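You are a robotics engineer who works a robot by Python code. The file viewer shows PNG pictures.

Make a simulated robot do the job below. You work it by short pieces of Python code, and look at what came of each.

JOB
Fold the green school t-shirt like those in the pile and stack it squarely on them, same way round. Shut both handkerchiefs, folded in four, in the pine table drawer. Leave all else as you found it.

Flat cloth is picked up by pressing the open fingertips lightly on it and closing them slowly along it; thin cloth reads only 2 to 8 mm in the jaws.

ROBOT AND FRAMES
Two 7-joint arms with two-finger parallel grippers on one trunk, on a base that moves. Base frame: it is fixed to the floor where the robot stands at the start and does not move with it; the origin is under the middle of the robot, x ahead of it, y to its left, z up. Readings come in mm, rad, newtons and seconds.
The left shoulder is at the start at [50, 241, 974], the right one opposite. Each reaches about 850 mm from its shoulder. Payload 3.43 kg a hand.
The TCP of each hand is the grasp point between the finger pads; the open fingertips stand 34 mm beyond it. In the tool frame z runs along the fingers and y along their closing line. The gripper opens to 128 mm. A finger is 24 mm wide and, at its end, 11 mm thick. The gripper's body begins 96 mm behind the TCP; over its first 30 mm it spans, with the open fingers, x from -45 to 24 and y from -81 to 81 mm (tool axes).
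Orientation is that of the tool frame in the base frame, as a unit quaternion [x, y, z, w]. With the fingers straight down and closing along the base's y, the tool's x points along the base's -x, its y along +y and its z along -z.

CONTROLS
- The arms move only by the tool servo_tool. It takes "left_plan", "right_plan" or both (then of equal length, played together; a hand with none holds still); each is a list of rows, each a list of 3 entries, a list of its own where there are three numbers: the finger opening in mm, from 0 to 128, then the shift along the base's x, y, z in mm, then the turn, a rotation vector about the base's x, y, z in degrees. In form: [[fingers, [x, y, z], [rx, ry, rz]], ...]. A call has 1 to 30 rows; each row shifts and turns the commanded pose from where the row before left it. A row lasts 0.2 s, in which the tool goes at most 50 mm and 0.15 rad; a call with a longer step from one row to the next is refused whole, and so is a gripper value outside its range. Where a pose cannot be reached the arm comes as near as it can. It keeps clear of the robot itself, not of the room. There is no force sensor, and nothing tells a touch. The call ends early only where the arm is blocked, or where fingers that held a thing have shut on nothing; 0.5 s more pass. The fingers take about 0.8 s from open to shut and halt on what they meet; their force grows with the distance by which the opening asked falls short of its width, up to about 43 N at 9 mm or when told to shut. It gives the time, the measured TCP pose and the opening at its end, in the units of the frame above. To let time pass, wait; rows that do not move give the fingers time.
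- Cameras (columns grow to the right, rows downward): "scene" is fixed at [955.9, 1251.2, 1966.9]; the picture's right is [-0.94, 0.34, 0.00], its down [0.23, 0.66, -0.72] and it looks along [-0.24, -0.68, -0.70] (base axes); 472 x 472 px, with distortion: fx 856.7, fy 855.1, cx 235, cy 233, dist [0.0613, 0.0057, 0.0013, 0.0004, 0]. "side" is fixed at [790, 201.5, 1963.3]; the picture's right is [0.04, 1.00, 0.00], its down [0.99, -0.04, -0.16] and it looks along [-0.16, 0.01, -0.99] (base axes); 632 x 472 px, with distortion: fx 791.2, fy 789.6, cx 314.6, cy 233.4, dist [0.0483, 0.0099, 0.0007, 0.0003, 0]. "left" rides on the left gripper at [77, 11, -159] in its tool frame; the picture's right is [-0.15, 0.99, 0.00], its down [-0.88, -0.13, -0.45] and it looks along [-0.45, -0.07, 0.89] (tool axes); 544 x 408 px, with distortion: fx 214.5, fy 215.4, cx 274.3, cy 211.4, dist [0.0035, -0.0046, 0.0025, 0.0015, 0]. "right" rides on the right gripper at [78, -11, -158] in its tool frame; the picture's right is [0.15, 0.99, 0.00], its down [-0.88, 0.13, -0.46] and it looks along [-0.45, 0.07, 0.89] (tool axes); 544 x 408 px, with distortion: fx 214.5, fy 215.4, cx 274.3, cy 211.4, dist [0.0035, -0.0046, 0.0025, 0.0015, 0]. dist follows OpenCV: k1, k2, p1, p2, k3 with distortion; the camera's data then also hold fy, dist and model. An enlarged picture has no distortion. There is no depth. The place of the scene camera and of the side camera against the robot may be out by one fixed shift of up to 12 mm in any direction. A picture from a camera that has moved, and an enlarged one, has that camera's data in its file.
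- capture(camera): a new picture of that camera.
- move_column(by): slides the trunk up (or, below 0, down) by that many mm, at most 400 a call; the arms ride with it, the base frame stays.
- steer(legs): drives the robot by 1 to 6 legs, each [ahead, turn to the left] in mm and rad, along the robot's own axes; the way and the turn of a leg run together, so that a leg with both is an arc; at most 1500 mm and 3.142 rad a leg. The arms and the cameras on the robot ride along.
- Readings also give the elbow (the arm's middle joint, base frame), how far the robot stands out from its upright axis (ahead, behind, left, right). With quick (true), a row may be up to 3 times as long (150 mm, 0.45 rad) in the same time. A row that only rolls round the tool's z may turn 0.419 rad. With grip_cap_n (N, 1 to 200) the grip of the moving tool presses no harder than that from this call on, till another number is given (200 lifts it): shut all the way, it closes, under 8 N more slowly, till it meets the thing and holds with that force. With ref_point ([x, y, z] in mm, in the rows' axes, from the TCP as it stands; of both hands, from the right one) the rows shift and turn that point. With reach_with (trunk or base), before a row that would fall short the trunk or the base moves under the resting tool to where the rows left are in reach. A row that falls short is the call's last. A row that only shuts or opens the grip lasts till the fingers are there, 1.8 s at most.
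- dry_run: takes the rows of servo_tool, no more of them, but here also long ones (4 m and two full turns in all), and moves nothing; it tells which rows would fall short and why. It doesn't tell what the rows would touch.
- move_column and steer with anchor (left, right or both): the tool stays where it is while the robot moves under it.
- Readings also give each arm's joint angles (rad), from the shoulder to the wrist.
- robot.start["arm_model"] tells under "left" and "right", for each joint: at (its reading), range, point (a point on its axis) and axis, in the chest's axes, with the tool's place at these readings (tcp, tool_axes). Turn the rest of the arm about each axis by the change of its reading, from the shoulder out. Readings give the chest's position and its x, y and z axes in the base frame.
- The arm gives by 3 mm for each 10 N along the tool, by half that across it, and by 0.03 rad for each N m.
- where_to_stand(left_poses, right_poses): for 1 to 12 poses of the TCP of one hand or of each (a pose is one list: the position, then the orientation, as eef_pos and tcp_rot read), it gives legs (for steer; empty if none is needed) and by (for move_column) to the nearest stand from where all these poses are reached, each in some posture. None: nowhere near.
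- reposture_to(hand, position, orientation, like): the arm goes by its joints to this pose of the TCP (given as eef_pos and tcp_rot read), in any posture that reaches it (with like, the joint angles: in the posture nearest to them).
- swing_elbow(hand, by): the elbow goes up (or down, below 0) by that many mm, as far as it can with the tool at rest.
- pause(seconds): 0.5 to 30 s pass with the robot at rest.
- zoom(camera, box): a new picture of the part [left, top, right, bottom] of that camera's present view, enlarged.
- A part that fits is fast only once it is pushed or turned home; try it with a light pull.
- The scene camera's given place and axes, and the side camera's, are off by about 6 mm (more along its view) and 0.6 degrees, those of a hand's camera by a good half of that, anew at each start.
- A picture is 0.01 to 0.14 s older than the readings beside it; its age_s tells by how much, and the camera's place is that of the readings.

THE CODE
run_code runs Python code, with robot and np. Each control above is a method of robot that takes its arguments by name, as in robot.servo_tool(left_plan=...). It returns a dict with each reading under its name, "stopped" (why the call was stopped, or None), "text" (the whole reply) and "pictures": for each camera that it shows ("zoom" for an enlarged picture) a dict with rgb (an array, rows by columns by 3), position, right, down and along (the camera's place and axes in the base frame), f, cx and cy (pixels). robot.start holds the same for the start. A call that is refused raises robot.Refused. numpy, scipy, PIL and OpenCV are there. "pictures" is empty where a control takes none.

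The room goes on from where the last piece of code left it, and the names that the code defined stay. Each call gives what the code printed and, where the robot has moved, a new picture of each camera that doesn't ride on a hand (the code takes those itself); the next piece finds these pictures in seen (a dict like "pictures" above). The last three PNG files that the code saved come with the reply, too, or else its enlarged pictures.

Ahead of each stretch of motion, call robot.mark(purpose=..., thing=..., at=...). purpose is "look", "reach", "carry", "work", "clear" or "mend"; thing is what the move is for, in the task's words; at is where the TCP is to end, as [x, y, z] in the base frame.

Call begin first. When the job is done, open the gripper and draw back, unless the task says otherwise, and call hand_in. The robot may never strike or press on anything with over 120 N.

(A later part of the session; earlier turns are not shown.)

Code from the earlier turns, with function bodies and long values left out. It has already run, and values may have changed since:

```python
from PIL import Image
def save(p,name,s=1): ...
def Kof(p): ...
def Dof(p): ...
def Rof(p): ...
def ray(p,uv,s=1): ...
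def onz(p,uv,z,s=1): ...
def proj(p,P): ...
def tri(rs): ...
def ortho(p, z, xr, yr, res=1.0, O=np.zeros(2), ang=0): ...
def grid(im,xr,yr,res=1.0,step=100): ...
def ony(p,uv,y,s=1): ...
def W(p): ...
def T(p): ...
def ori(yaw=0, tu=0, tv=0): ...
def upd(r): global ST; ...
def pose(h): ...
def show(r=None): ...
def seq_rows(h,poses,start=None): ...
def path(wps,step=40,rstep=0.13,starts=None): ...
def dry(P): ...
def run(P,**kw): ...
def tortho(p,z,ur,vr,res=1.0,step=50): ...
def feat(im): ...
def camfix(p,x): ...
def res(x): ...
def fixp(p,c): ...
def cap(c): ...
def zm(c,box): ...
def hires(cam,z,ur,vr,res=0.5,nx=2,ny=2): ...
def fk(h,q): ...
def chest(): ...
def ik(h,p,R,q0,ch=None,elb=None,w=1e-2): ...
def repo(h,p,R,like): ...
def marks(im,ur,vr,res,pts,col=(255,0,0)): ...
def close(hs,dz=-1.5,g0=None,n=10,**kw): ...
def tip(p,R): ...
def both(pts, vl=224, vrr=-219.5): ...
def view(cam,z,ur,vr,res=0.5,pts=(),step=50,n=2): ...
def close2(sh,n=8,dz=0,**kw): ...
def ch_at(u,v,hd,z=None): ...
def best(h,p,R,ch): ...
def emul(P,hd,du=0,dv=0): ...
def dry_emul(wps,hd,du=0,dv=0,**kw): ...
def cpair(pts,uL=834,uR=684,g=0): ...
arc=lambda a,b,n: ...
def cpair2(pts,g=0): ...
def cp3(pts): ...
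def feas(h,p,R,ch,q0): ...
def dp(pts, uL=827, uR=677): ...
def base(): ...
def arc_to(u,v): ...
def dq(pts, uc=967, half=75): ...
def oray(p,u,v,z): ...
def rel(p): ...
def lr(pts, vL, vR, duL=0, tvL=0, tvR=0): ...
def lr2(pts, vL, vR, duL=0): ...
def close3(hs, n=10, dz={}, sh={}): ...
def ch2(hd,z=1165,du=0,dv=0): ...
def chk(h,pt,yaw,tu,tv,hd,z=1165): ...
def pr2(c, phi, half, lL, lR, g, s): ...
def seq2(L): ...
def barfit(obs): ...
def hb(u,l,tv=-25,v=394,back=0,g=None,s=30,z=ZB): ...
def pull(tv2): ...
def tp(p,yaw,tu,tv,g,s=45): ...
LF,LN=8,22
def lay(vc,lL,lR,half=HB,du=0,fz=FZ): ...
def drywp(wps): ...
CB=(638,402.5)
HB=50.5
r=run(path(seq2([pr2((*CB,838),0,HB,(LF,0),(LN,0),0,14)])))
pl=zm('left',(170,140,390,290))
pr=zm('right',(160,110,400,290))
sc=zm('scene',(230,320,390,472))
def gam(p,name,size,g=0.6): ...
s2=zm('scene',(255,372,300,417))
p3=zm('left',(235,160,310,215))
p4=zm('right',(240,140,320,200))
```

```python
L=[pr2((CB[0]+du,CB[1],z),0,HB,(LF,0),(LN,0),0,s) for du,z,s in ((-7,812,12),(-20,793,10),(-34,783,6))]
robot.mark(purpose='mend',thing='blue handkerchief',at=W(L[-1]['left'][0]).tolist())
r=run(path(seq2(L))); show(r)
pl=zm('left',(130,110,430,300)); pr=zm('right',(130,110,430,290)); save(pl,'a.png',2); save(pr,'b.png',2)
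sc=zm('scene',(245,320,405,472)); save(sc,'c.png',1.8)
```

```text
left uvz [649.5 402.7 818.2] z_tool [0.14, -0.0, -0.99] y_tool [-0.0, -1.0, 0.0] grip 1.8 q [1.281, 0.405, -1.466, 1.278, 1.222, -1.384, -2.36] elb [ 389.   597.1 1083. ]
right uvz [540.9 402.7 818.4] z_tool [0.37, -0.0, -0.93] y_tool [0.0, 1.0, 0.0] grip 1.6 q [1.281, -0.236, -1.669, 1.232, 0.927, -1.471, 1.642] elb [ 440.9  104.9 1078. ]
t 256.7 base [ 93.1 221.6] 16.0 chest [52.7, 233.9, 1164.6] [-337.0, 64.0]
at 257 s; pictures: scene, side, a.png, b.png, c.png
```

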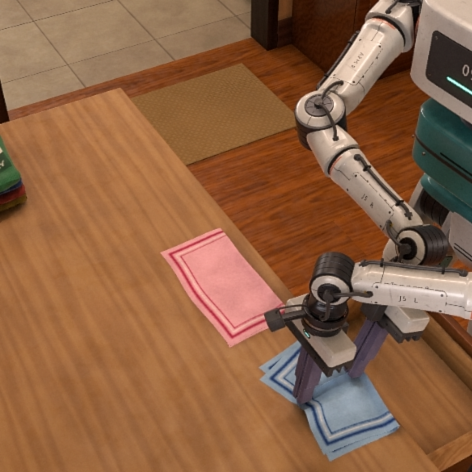

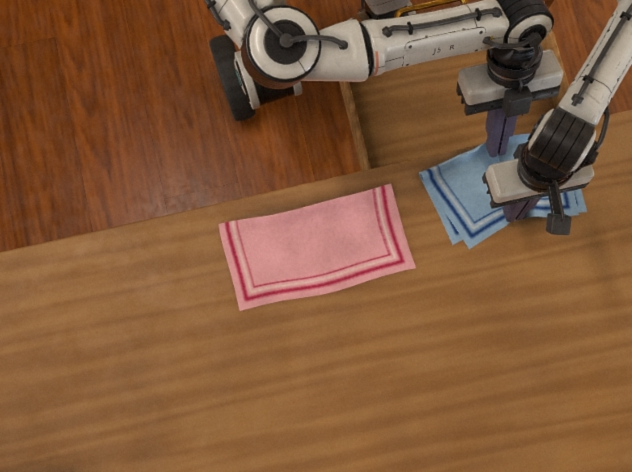

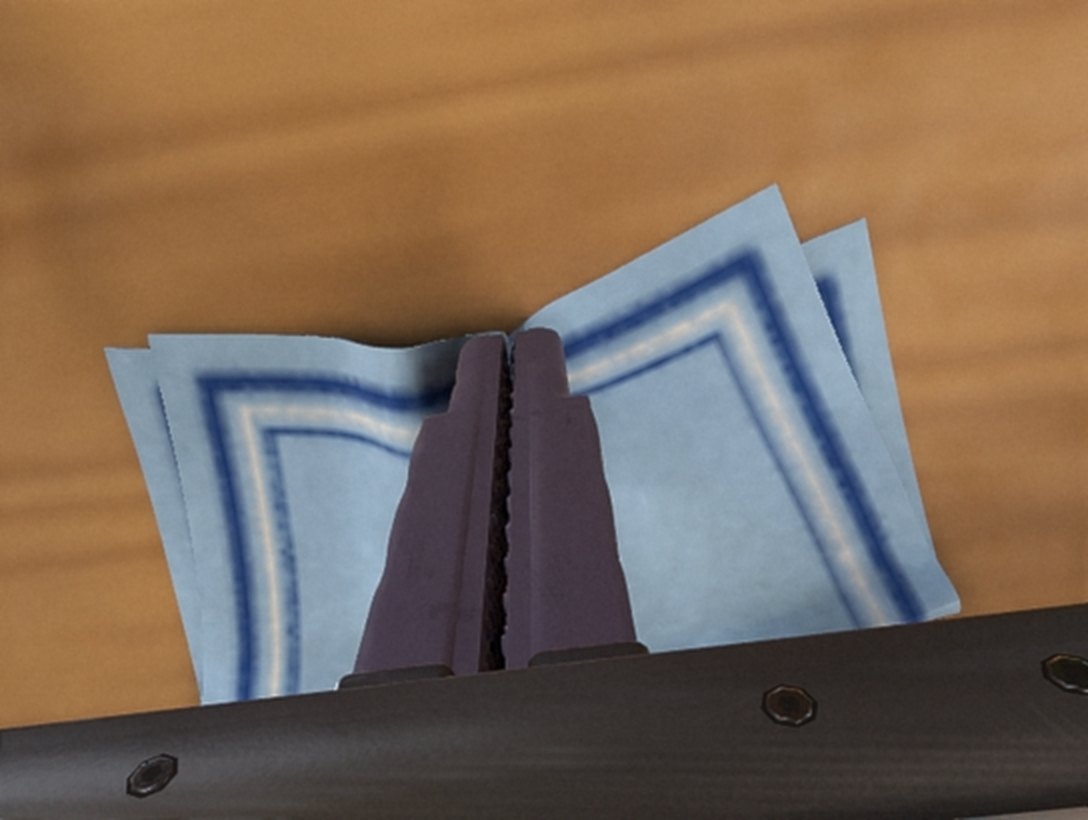

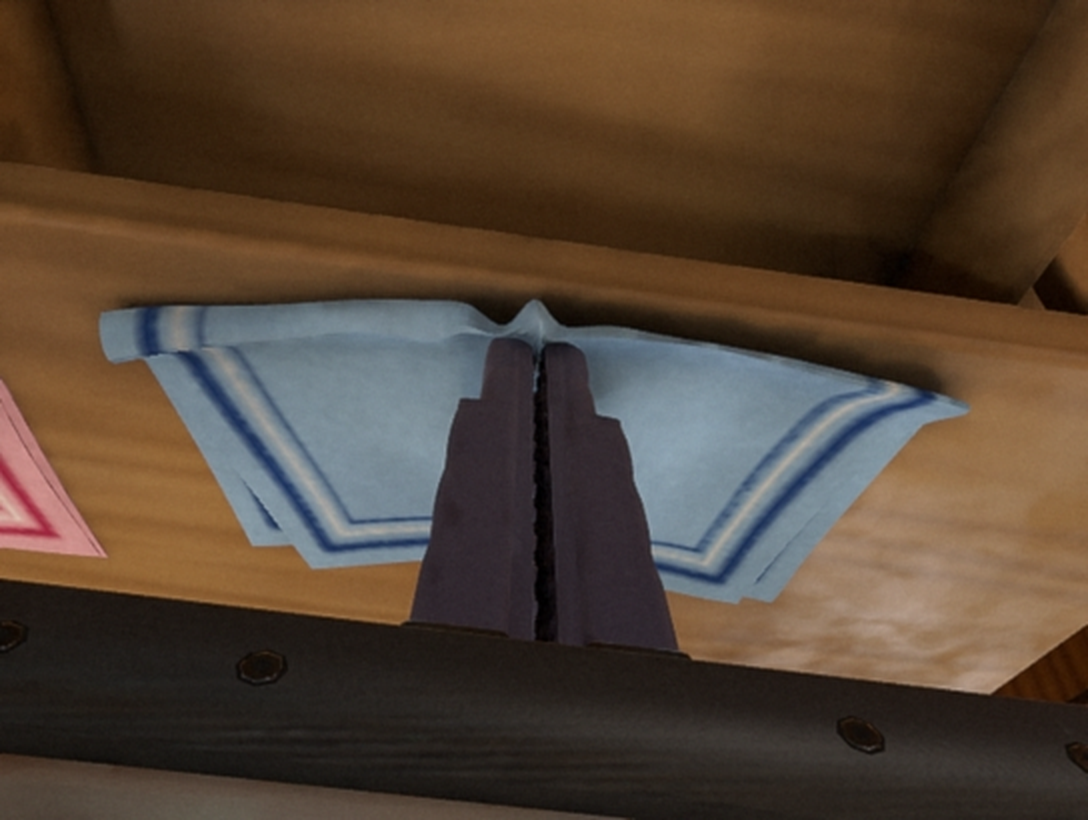

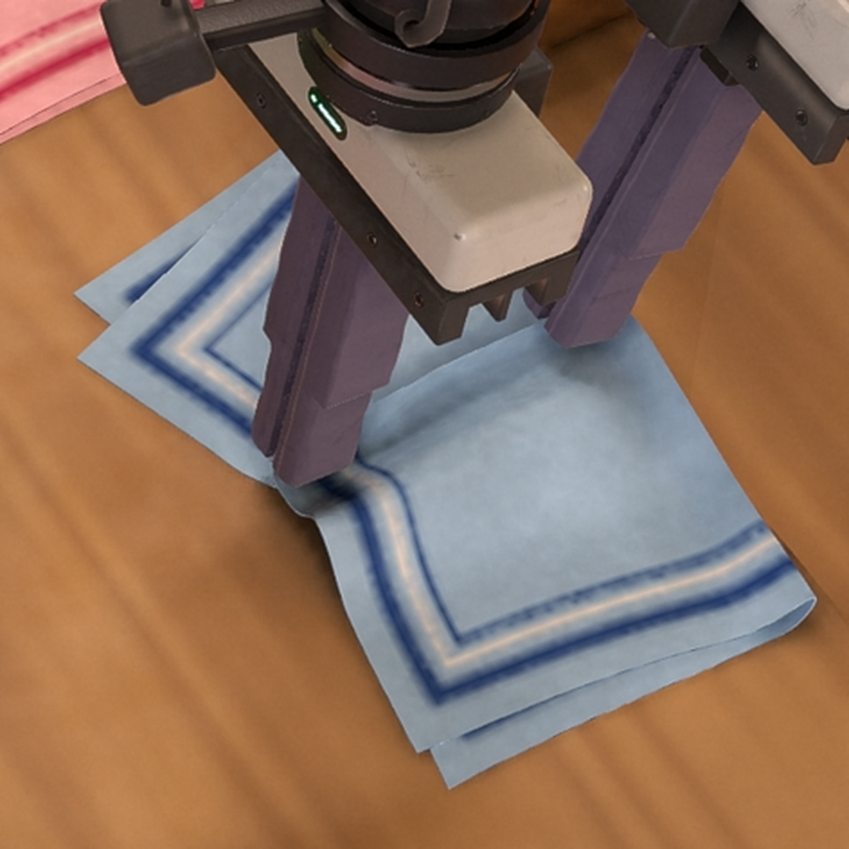

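```python
for nm,px in (('up L',(148,334)),('up R',(777,183)),('low L',(104,347)),('low R',(865,218)),('spine R',(958,600))): print(nm,T(onz(pl,px,774,2)).round(1))
wp=[tp((654.5,404,796),-180,8,0,0,8),tp((654.5,405,801),-180,8,0,24,3),tp((655,409,818),-180,8,0,70,6)]
robot.mark(purpose='mend',thing='blue handkerchief',at=W(wp[-1][0]).tolist())
P=path({'left':wp}); d=dry(P)
if 'every row' in d['text']:
    r=run(P); show(r)
    pl=zm('left',(130,110,430,300)); pr=zm('right',(130,110,430,290)); save(pl,'a.png',2); save(pr,'b.png',2)
    sc=zm('scene',(245,320,405,472)); save(sc,'c.png',1.8)
```

```text
up L [677.9 506.2 774. ]
up R [691.7 333.  774. ]
low L [676.2 519.6 774. ]
low R [679.6 310.9 774. ]
spine R [561.4 284.2 774. ]
7 rows: every row is in reach
left uvz [651.2 408.4 851.6] z_tool [0.14, 0.01, -0.99] y_tool [-0.0, -1.0, -0.01] grip 70.0 q [1.33, 0.421, -1.438, 1.304, 1.251, -1.45, -2.363] elb [ 390.9  601.8 1098. ]
right uvz [540.4 402.1 818.8] z_tool [0.37, -0.0, -0.93] y_tool [0.0, 1.0, 0.0] grip 1.6 q [1.281, -0.232, -1.667, 1.236, 0.929, -1.473, 1.644] elb [ 440.9  104.9 1078. ]
t 258.6 base [ 93.1 221.6] 16.0 chest [52.7, 233.9, 1164.6] [-337.0, 64.0]
at 259 s; pictures: scene, side, a.png, b.png, c.png
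```

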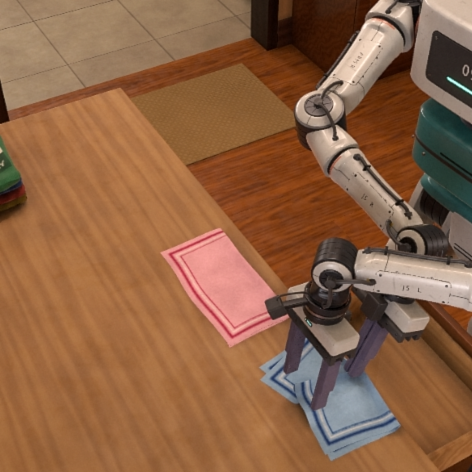

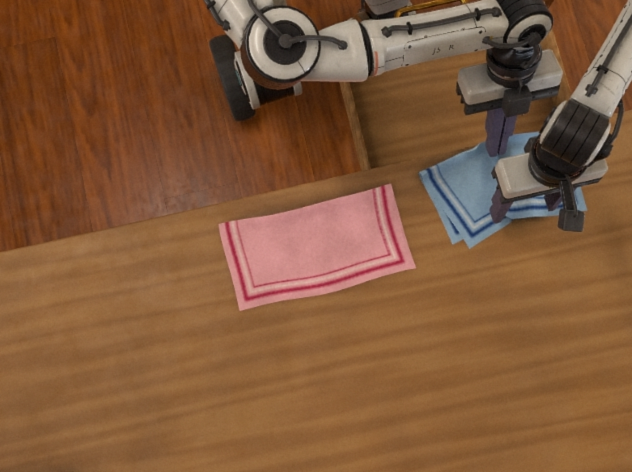

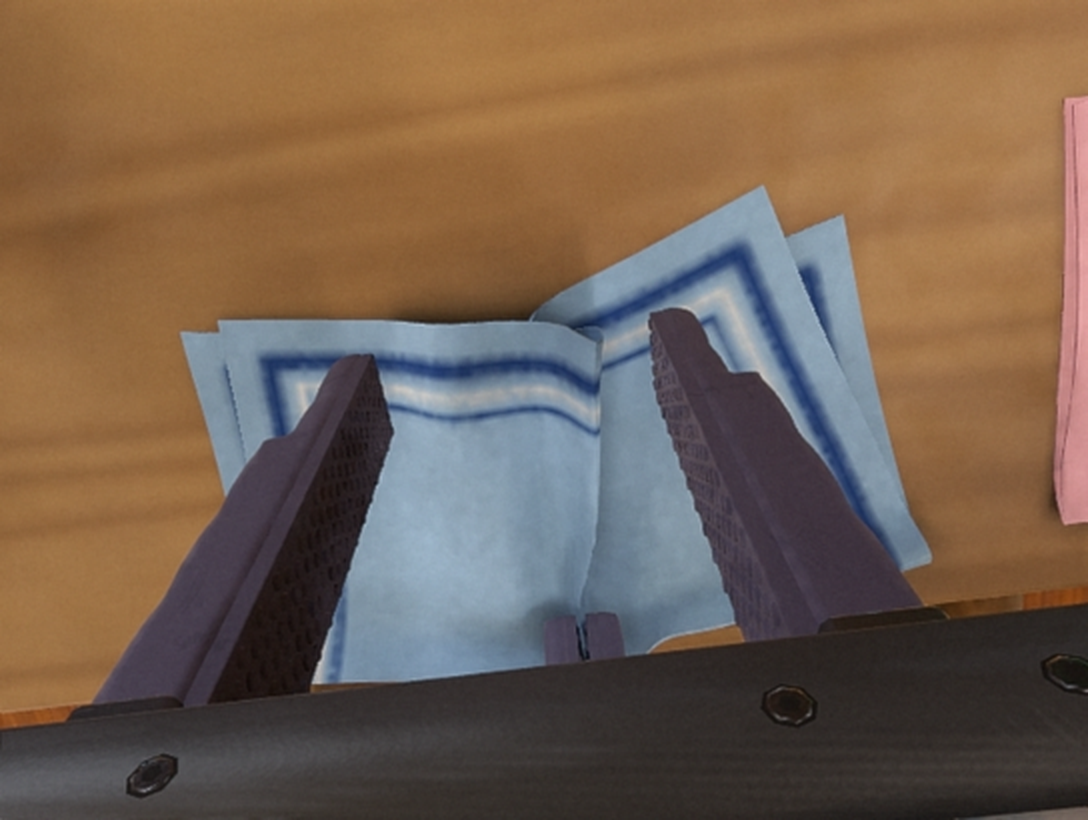

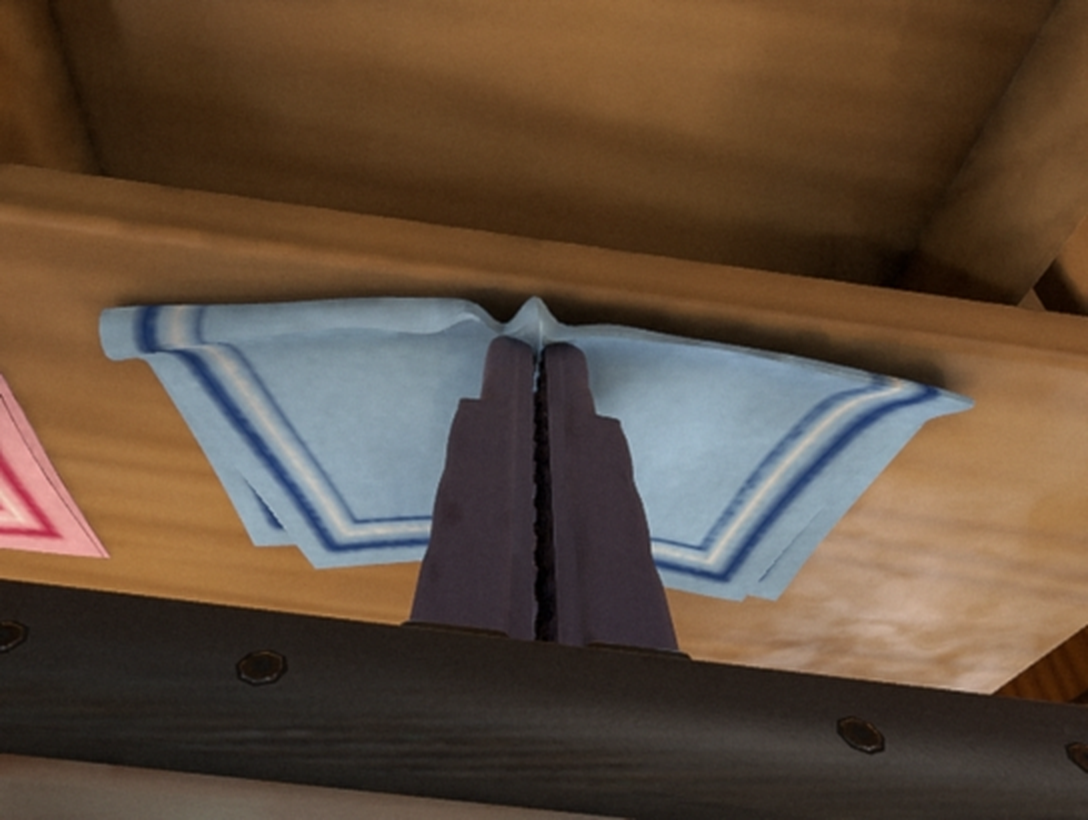

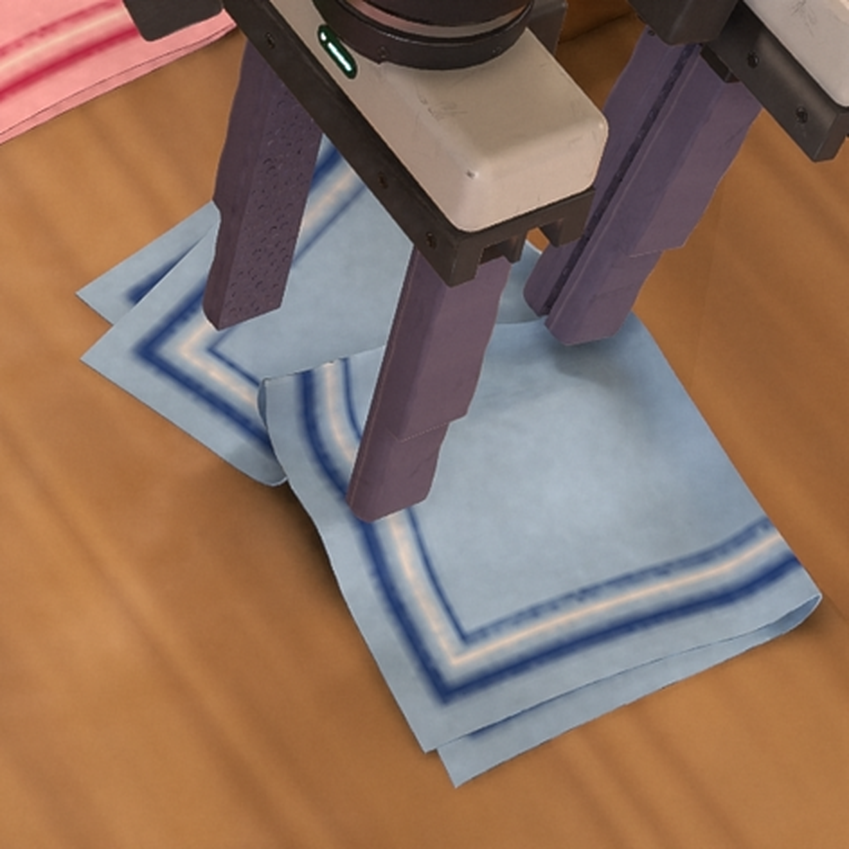

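```python
def tl(u,v,z,tu,g,s,yaw=-180):
    R=ori(yaw,tu,0); return (tip((u,v,z+10*abs(np.sin(np.radians(tu)))),R),R,g,s)
wp=[tl(656,416,796,6,82,12),tl(656,416,778,6,82,9),tl(656,416,771.0,6,82,3.5),tl(656,416,770.9,6,82,3),tl(655,411,770.9,6,116,0.75),tl(655,411,771.0,6,116,3),tl(655,411,800,6,116,10)]
robot.mark(purpose='mend',thing='blue handkerchief',at=W(wp[-1][0]).tolist())
P=path({'left':wp}); d=dry(P)
if 'every row' in d['text']:
    r=run(P); show(r)
    pl=zm('left',(130,110,430,300)); pr=zm('right',(130,110,430,290)); save(pl,'a.png',2); save(pr,'b.png',2)
    sc=zm('scene',(245,320,405,472)); save(sc,'c.png',1.8)
```

```text
18 rows: every row is in reach
left uvz [650.9 411.5 835.1] z_tool [0.11, -0.0, -0.99] y_tool [0.0, -1.0, 0.0] grip 116.0 q [1.309, 0.41, -1.452, 1.255, 1.267, -1.424, -2.395] elb [ 390.4  598.9 1093. ]
right uvz [540.4 402.1 818.9] z_tool [0.37, -0.0, -0.93] y_tool [0.0, 1.0, 0.0] grip 1.6 q [1.278, -0.234, -1.669, 1.234, 0.927, -1.471, 1.644] elb [ 440.9  104.9 1079. ]
t 262.9 base [ 93.1 221.6] 16.0 chest [52.7, 233.8, 1166.0] [-337.0, 64.0]
at 263 s; pictures: scene, side, a.png, b.png, c.png
```

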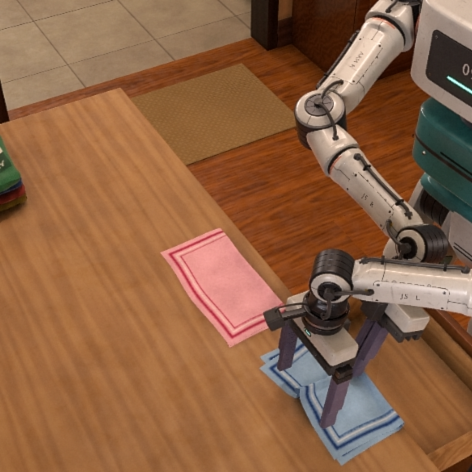

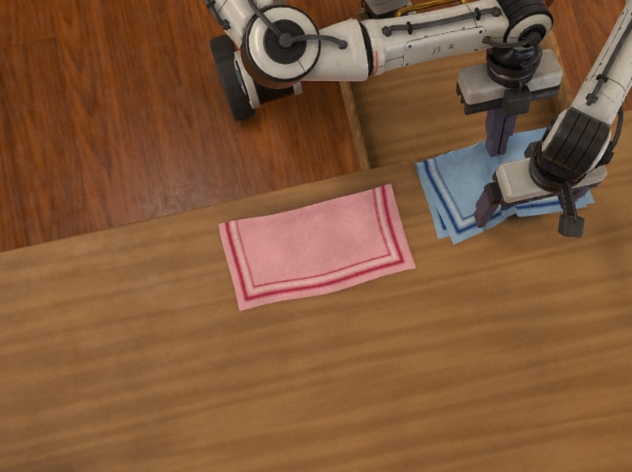

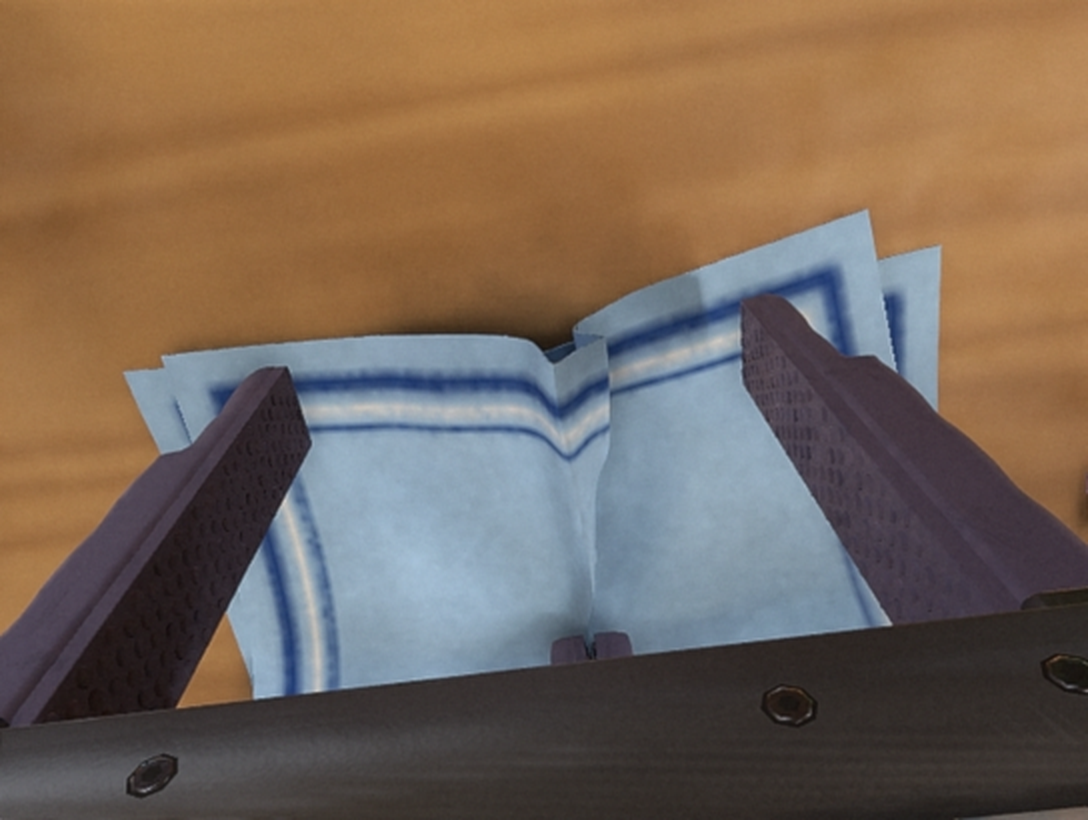

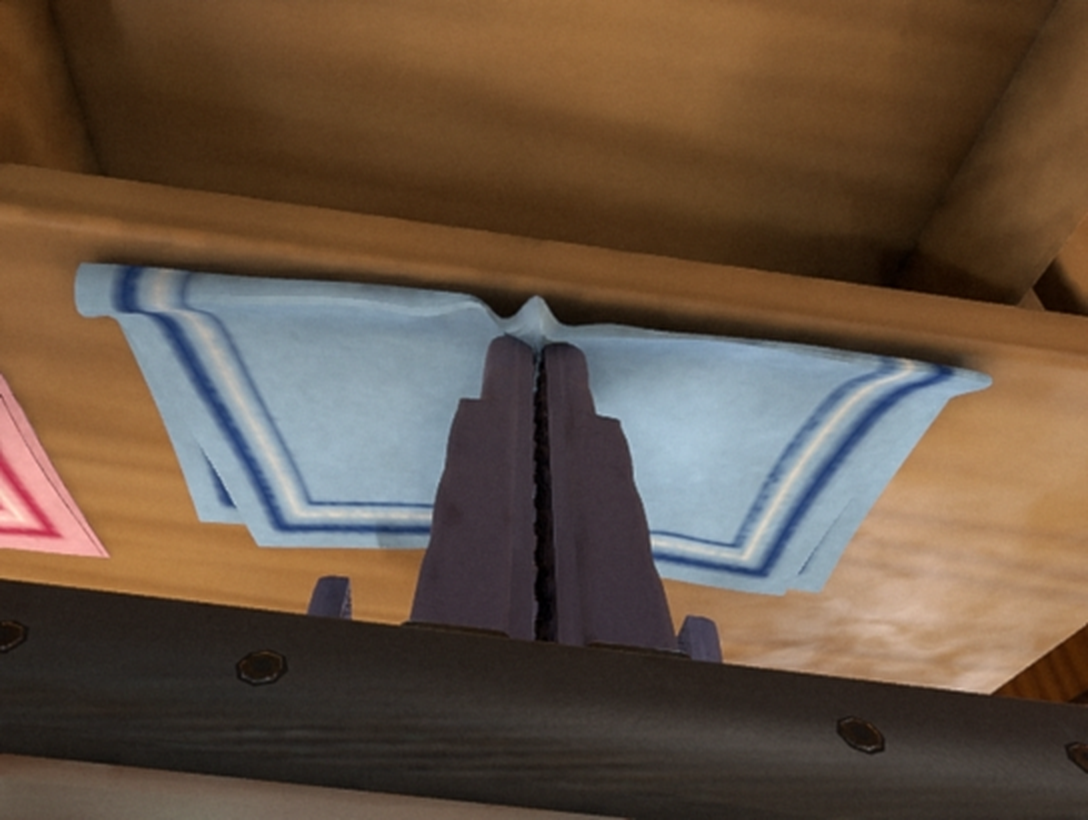

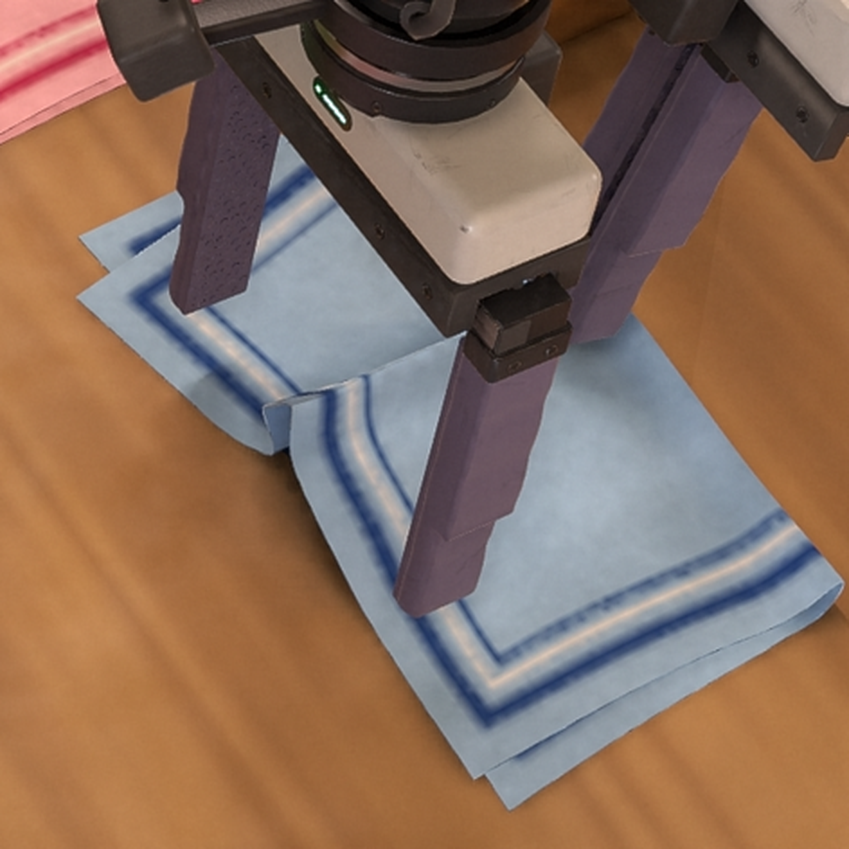

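```python
for nm,px in (('up L',(161,355)),('up R',(868,209)),('low L',(123,371)),('low R',(941,245))): print(nm,T(onz(pl,px,774,2)).round(1))
s2=zm('scene',(280,380,330,430)); gam(s2,'a.png',(944,944))
p3=zm('left',(245,165,325,225)); gam(p3,'b.png',(1088,816))
sd=zm('side',(470,170,560,237)); gam(sd,'c.png',(948,708),0.8)
```

```text
up L [668.6 521.7 774. ]
up R [679.9 312.4 774. ]
low L [665.5 534.8 774. ]
low R [666.9 292.  774. ]
at 263 s; pictures: a.png, b.png, c.png
```

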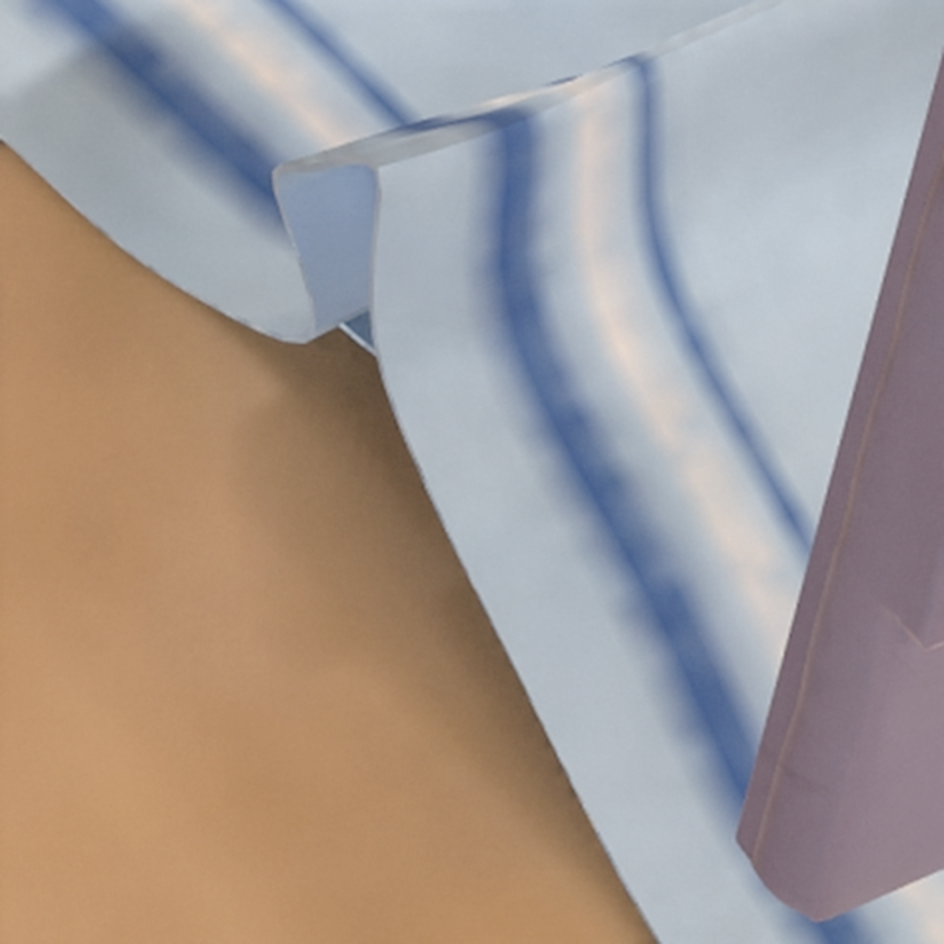

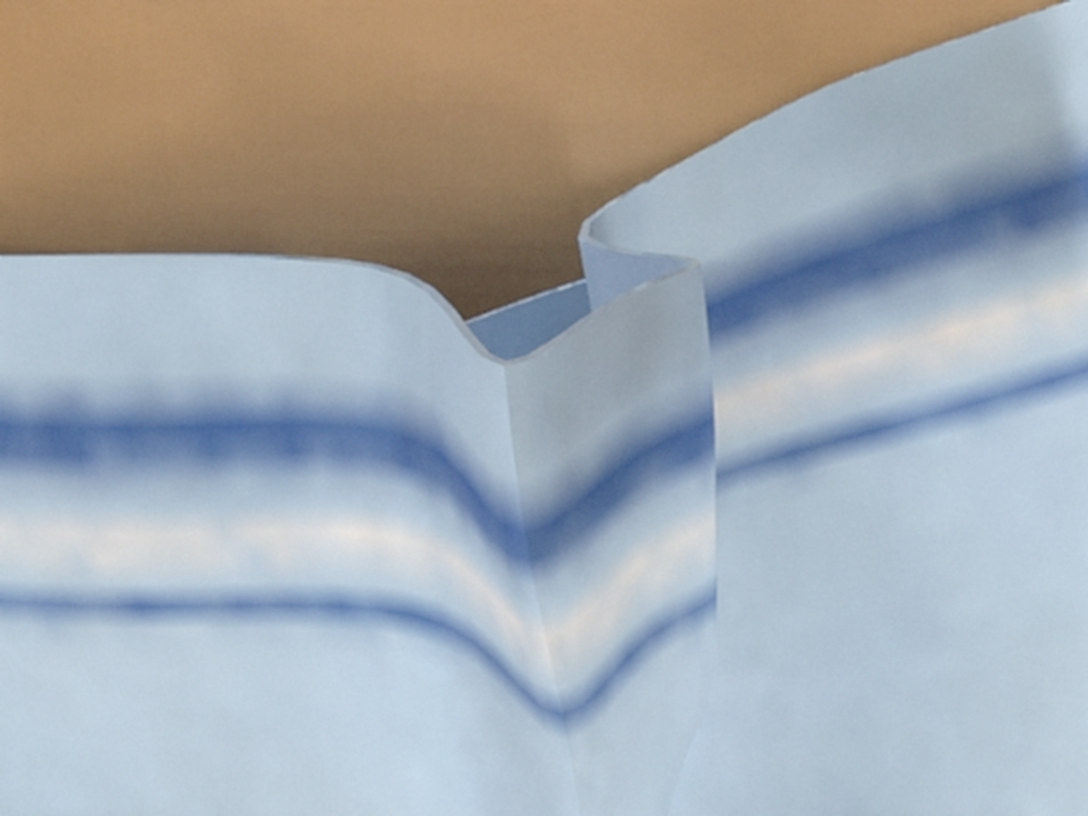

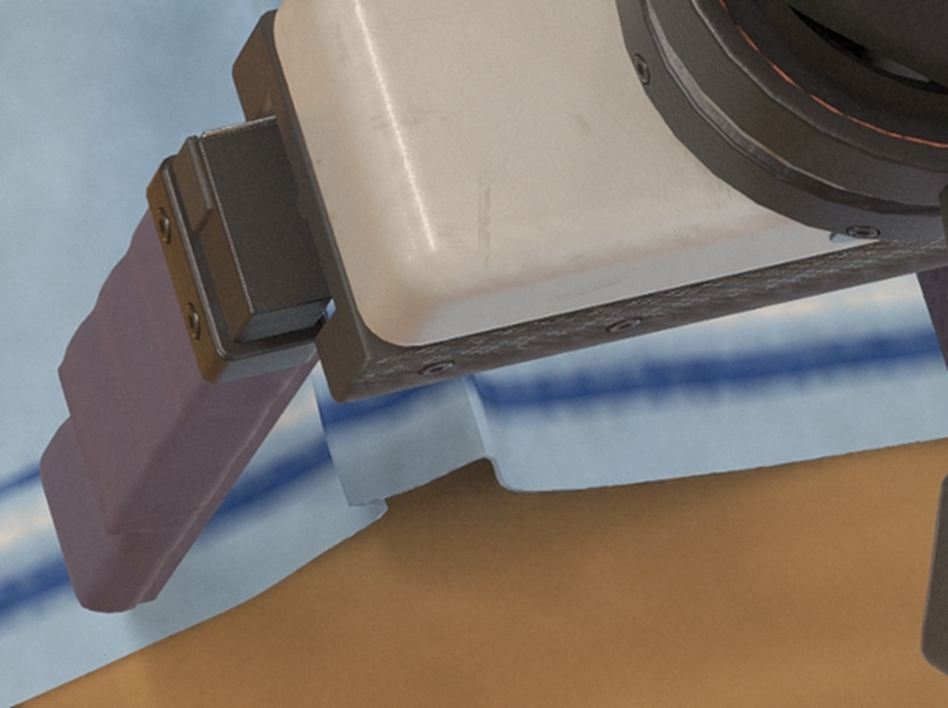

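```python
F={'apex':((505,365),(378,168),(487,457)),'flop':((697,262),(275,172),(352,505)),'valley':((581,235),(303,342),(386,508))}
for k,(a,b,c) in F.items():
    X,e=tri([ray(p3,a,2),ray(s2,b,2),ray(sd,c,1.5)]); print(k,T(X).round(1),np.round(e,1))
    X,e=tri([ray(p3,a,2),ray(s2,b,2)]); print('   L+scene',T(X).round(1),np.round(e,1))
for z in (773,778,783,788,793):
    print(z,'L',[T(onz(p3,px,z,2)).round(1)[:2].tolist() for px in ((470,320),(583,281))],'S',[T(onz(s2,px,z,2)).round(1)[:2].tolist() for px in ((342,325),(375,355))])
```

```text
apex [658.2 401.  813.3] [3.8 1.5 2.6]
   L+scene [661.7 404.5 822.4] [0.2 0.2]
flop [658.1 386.2 794. ] [4.2 2.  2.6]
   L+scene [662.4 390.9 805.8] [0.2 0.2]
valley [658.5 394.4 780. ] [3.7 1.8 2.5]
   L+scene [662.3 398.  789.6] [0.5 0.5]
773 L [[652.3, 407.5], [654.2, 398.2]] S [[651.8, 388.7], [651.0, 392.8]]
778 L [[653.6, 407.4], [655.4, 398.2]] S [[654.0, 391.5], [653.2, 395.6]]
783 L [[654.9, 407.2], [656.7, 398.3]] S [[656.1, 394.3], [655.3, 398.4]]
788 L [[656.2, 407.1], [657.9, 398.4]] S [[658.2, 397.2], [657.4, 401.2]]
793 L [[657.5, 407.0], [659.2, 398.5]] S [[660.3, 400.0], [659.5, 404.0]]
at 263 s; pictures: none, as the robot has not moved
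```

```python
wp=[tl(651,415.5,797,6,69,2.5),tl(651,415.5,778,6,69,9),tl(651,415.5,771.0,6,69,3.5),tl(651,415.5,770.9,6,69,3),tl(648,403,770.9,6,123,1.3),tl(648,403,771.0,6,123,3),tl(648,403,790,6,123,10)]
robot.mark(purpose='mend',thing='blue handkerchief',at=W(wp[-1][0]).tolist())
P=path({'left':wp}); d=dry(P)
if 'every row' in d['text']:
    r=run(P); show(r)
    pl=zm('left',(115,110,445,320)); pr=zm('right',(115,100,445,290)); save(pl,'a.png',2); save(pr,'b.png',2)
    sc=zm('scene',(245,312,415,472)); save(sc,'c.png',1.8)
```

```text
22 rows: every row is in reach
left uvz [643.9 402.8 825.1] z_tool [0.1, 0.0, -1.0] y_tool [-0.0, -1.0, -0.0] grip 123.2 q [1.288, 0.394, -1.452, 1.264, 1.25, -1.428, -2.375] elb [ 390.6  594.7 1086. ]
right uvz [540.2 402.3 818.9] z_tool [0.37, -0.0, -0.93] y_tool [0.0, 1.0, 0.0] grip 1.6 q [1.278, -0.234, -1.669, 1.234, 0.927, -1.471, 1.644] elb [ 440.9  104.9 1079. ]
t 267.7 base [ 93.1 221.6] 16.0 chest [52.7, 233.9, 1166.0] [-337.0, 64.0]
at 268 s; pictures: scene, side, a.png, b.png, c.png
```

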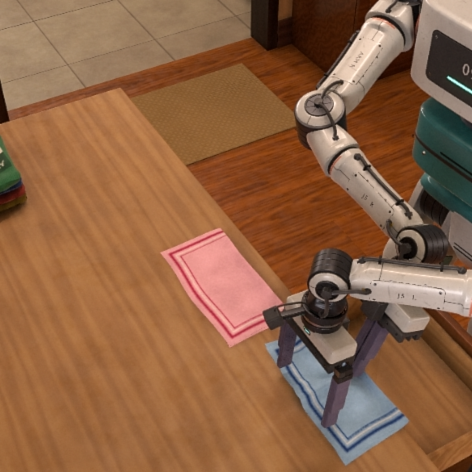

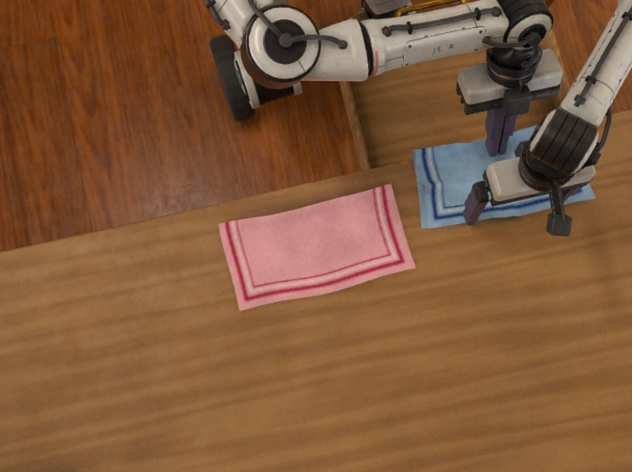

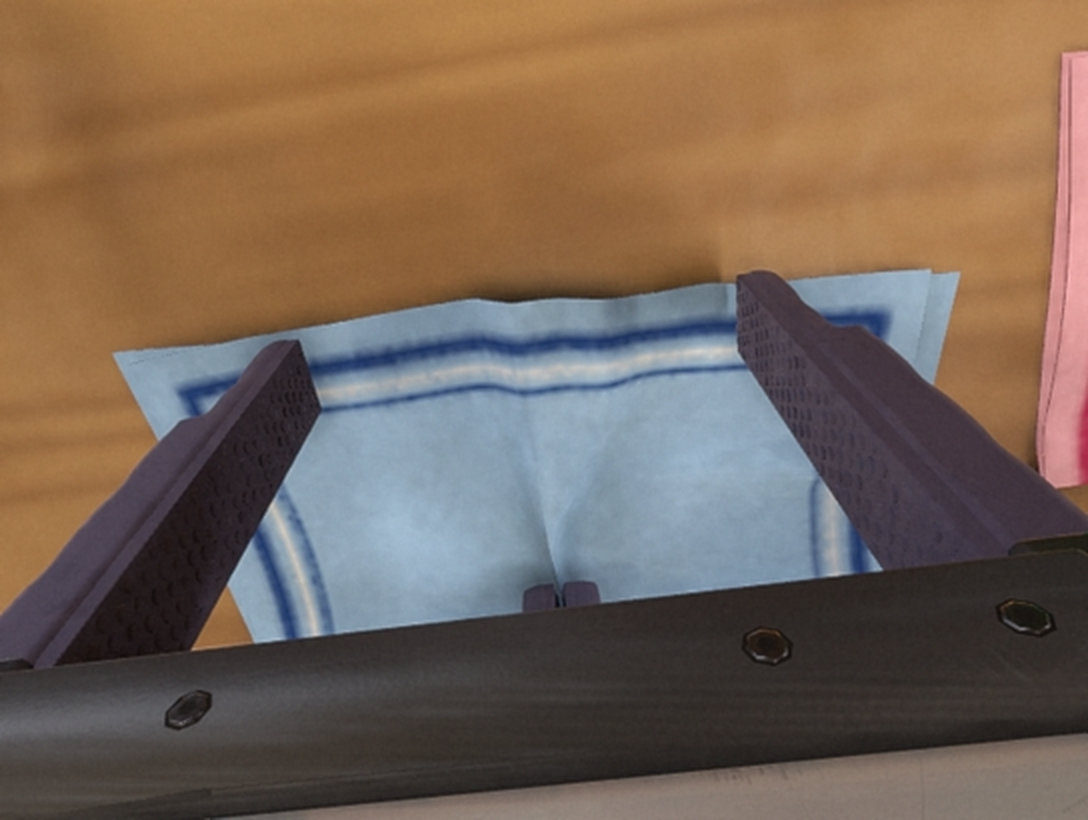

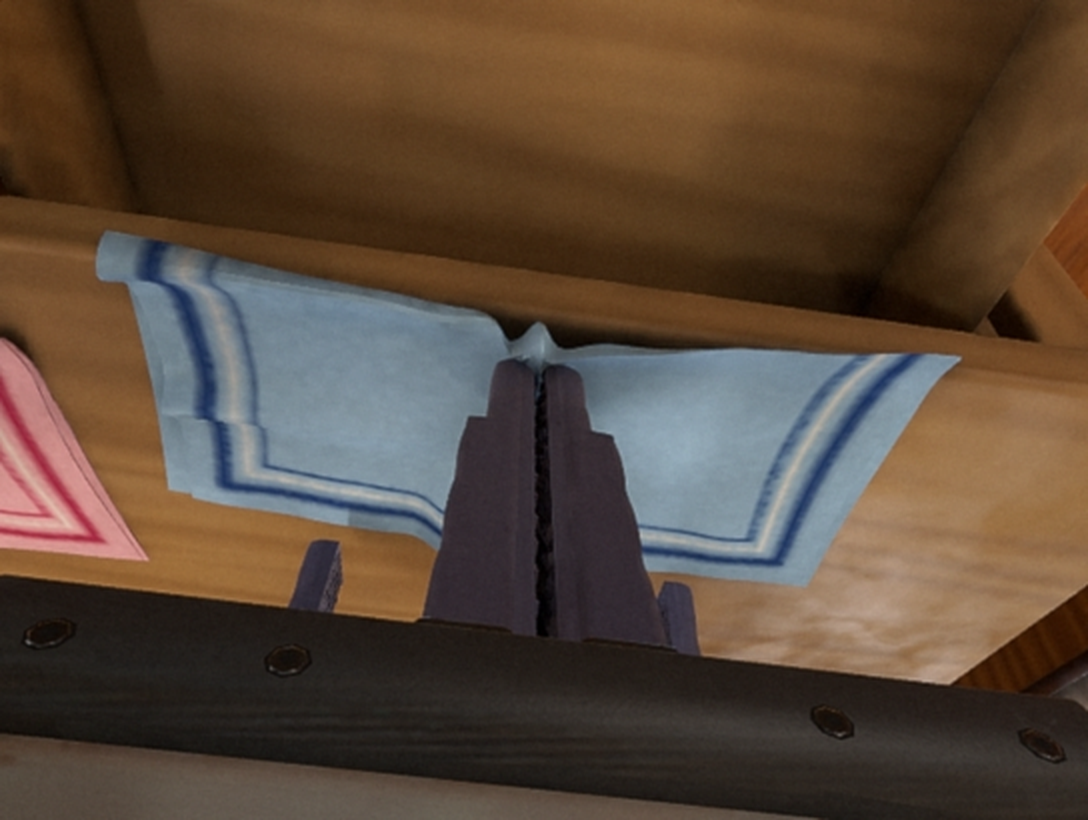

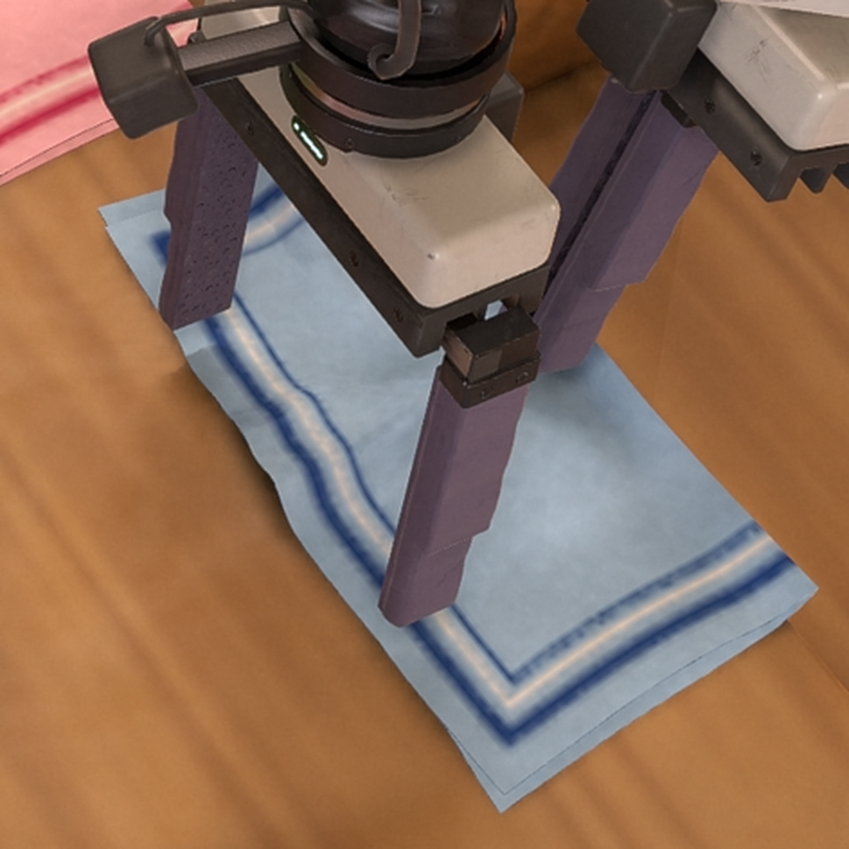

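```python
for nm,px in (('up L',(128,363)),('up R',(930,269)),('low L',(112,352)),('low R',(960,272)),('mid',(480,299)),('mid',(600,299))): print(nm,T(onz(pl,px,774,2)).round(1))
wp=[tl(644,403.5,786,5,78,1.5),tl(644,403.5,777,5,78,5),tl(644,403.5,771.2,5,78,3),tl(644.3,403.5,771.1,5,78,3),tl(650,403.5,771.1,5,30,0.6)]
robot.mark(purpose='mend',thing='blue handkerchief',at=W(wp[-1][0]).tolist())
P=path({'left':wp}); d=dry(P)
if 'every row' in d['text']:
    r=run(P); show(r); print(pose('left')[0]-P['left'][-1][0])
    pl=zm('left',(115,110,445,320)); save(pl,'a.png',2)
    s2=zm('scene',(275,372,335,432)); gam(s2,'b.png',(944,944))
    p3=zm('left',(235,160,315,220)); gam(p3,'c.png',(1088,816))
```

```text
up L [655.2 534.2 774. ]
up R [647.5 281.1 774. ]
low L [659.6 538.  774. ]
low R [645.2 272.2 774. ]
mid [658.9 417.6 774. ]
mid [653.3 380.8 774. ]
19 rows: every row is in reach
left uvz [647.5 403.1 806.3] z_tool [0.09, 0.0, -1.0] y_tool [-0.0, -1.0, -0.0] grip 29.4 q [1.26, 0.367, -1.456, 1.194, 1.244, -1.403, -2.41] elb [ 392.2  586.3 1078. ]
right uvz [540.2 402.  819. ] z_tool [0.37, -0.0, -0.93] y_tool [0.0, 1.0, 0.0] grip 1.6 q [1.278, -0.234, -1.669, 1.234, 0.927, -1.471, 1.644] elb [ 440.9  104.9 1079. ]
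t 278.5 base [ 93.1 221.6] 16.0 chest [52.5, 233.7, 1166.1] [-337.0, 64.0]
[ 0.5 -0.4  0.5]
at 278 s; pictures: scene, side, a.png, b.png, c.png
```

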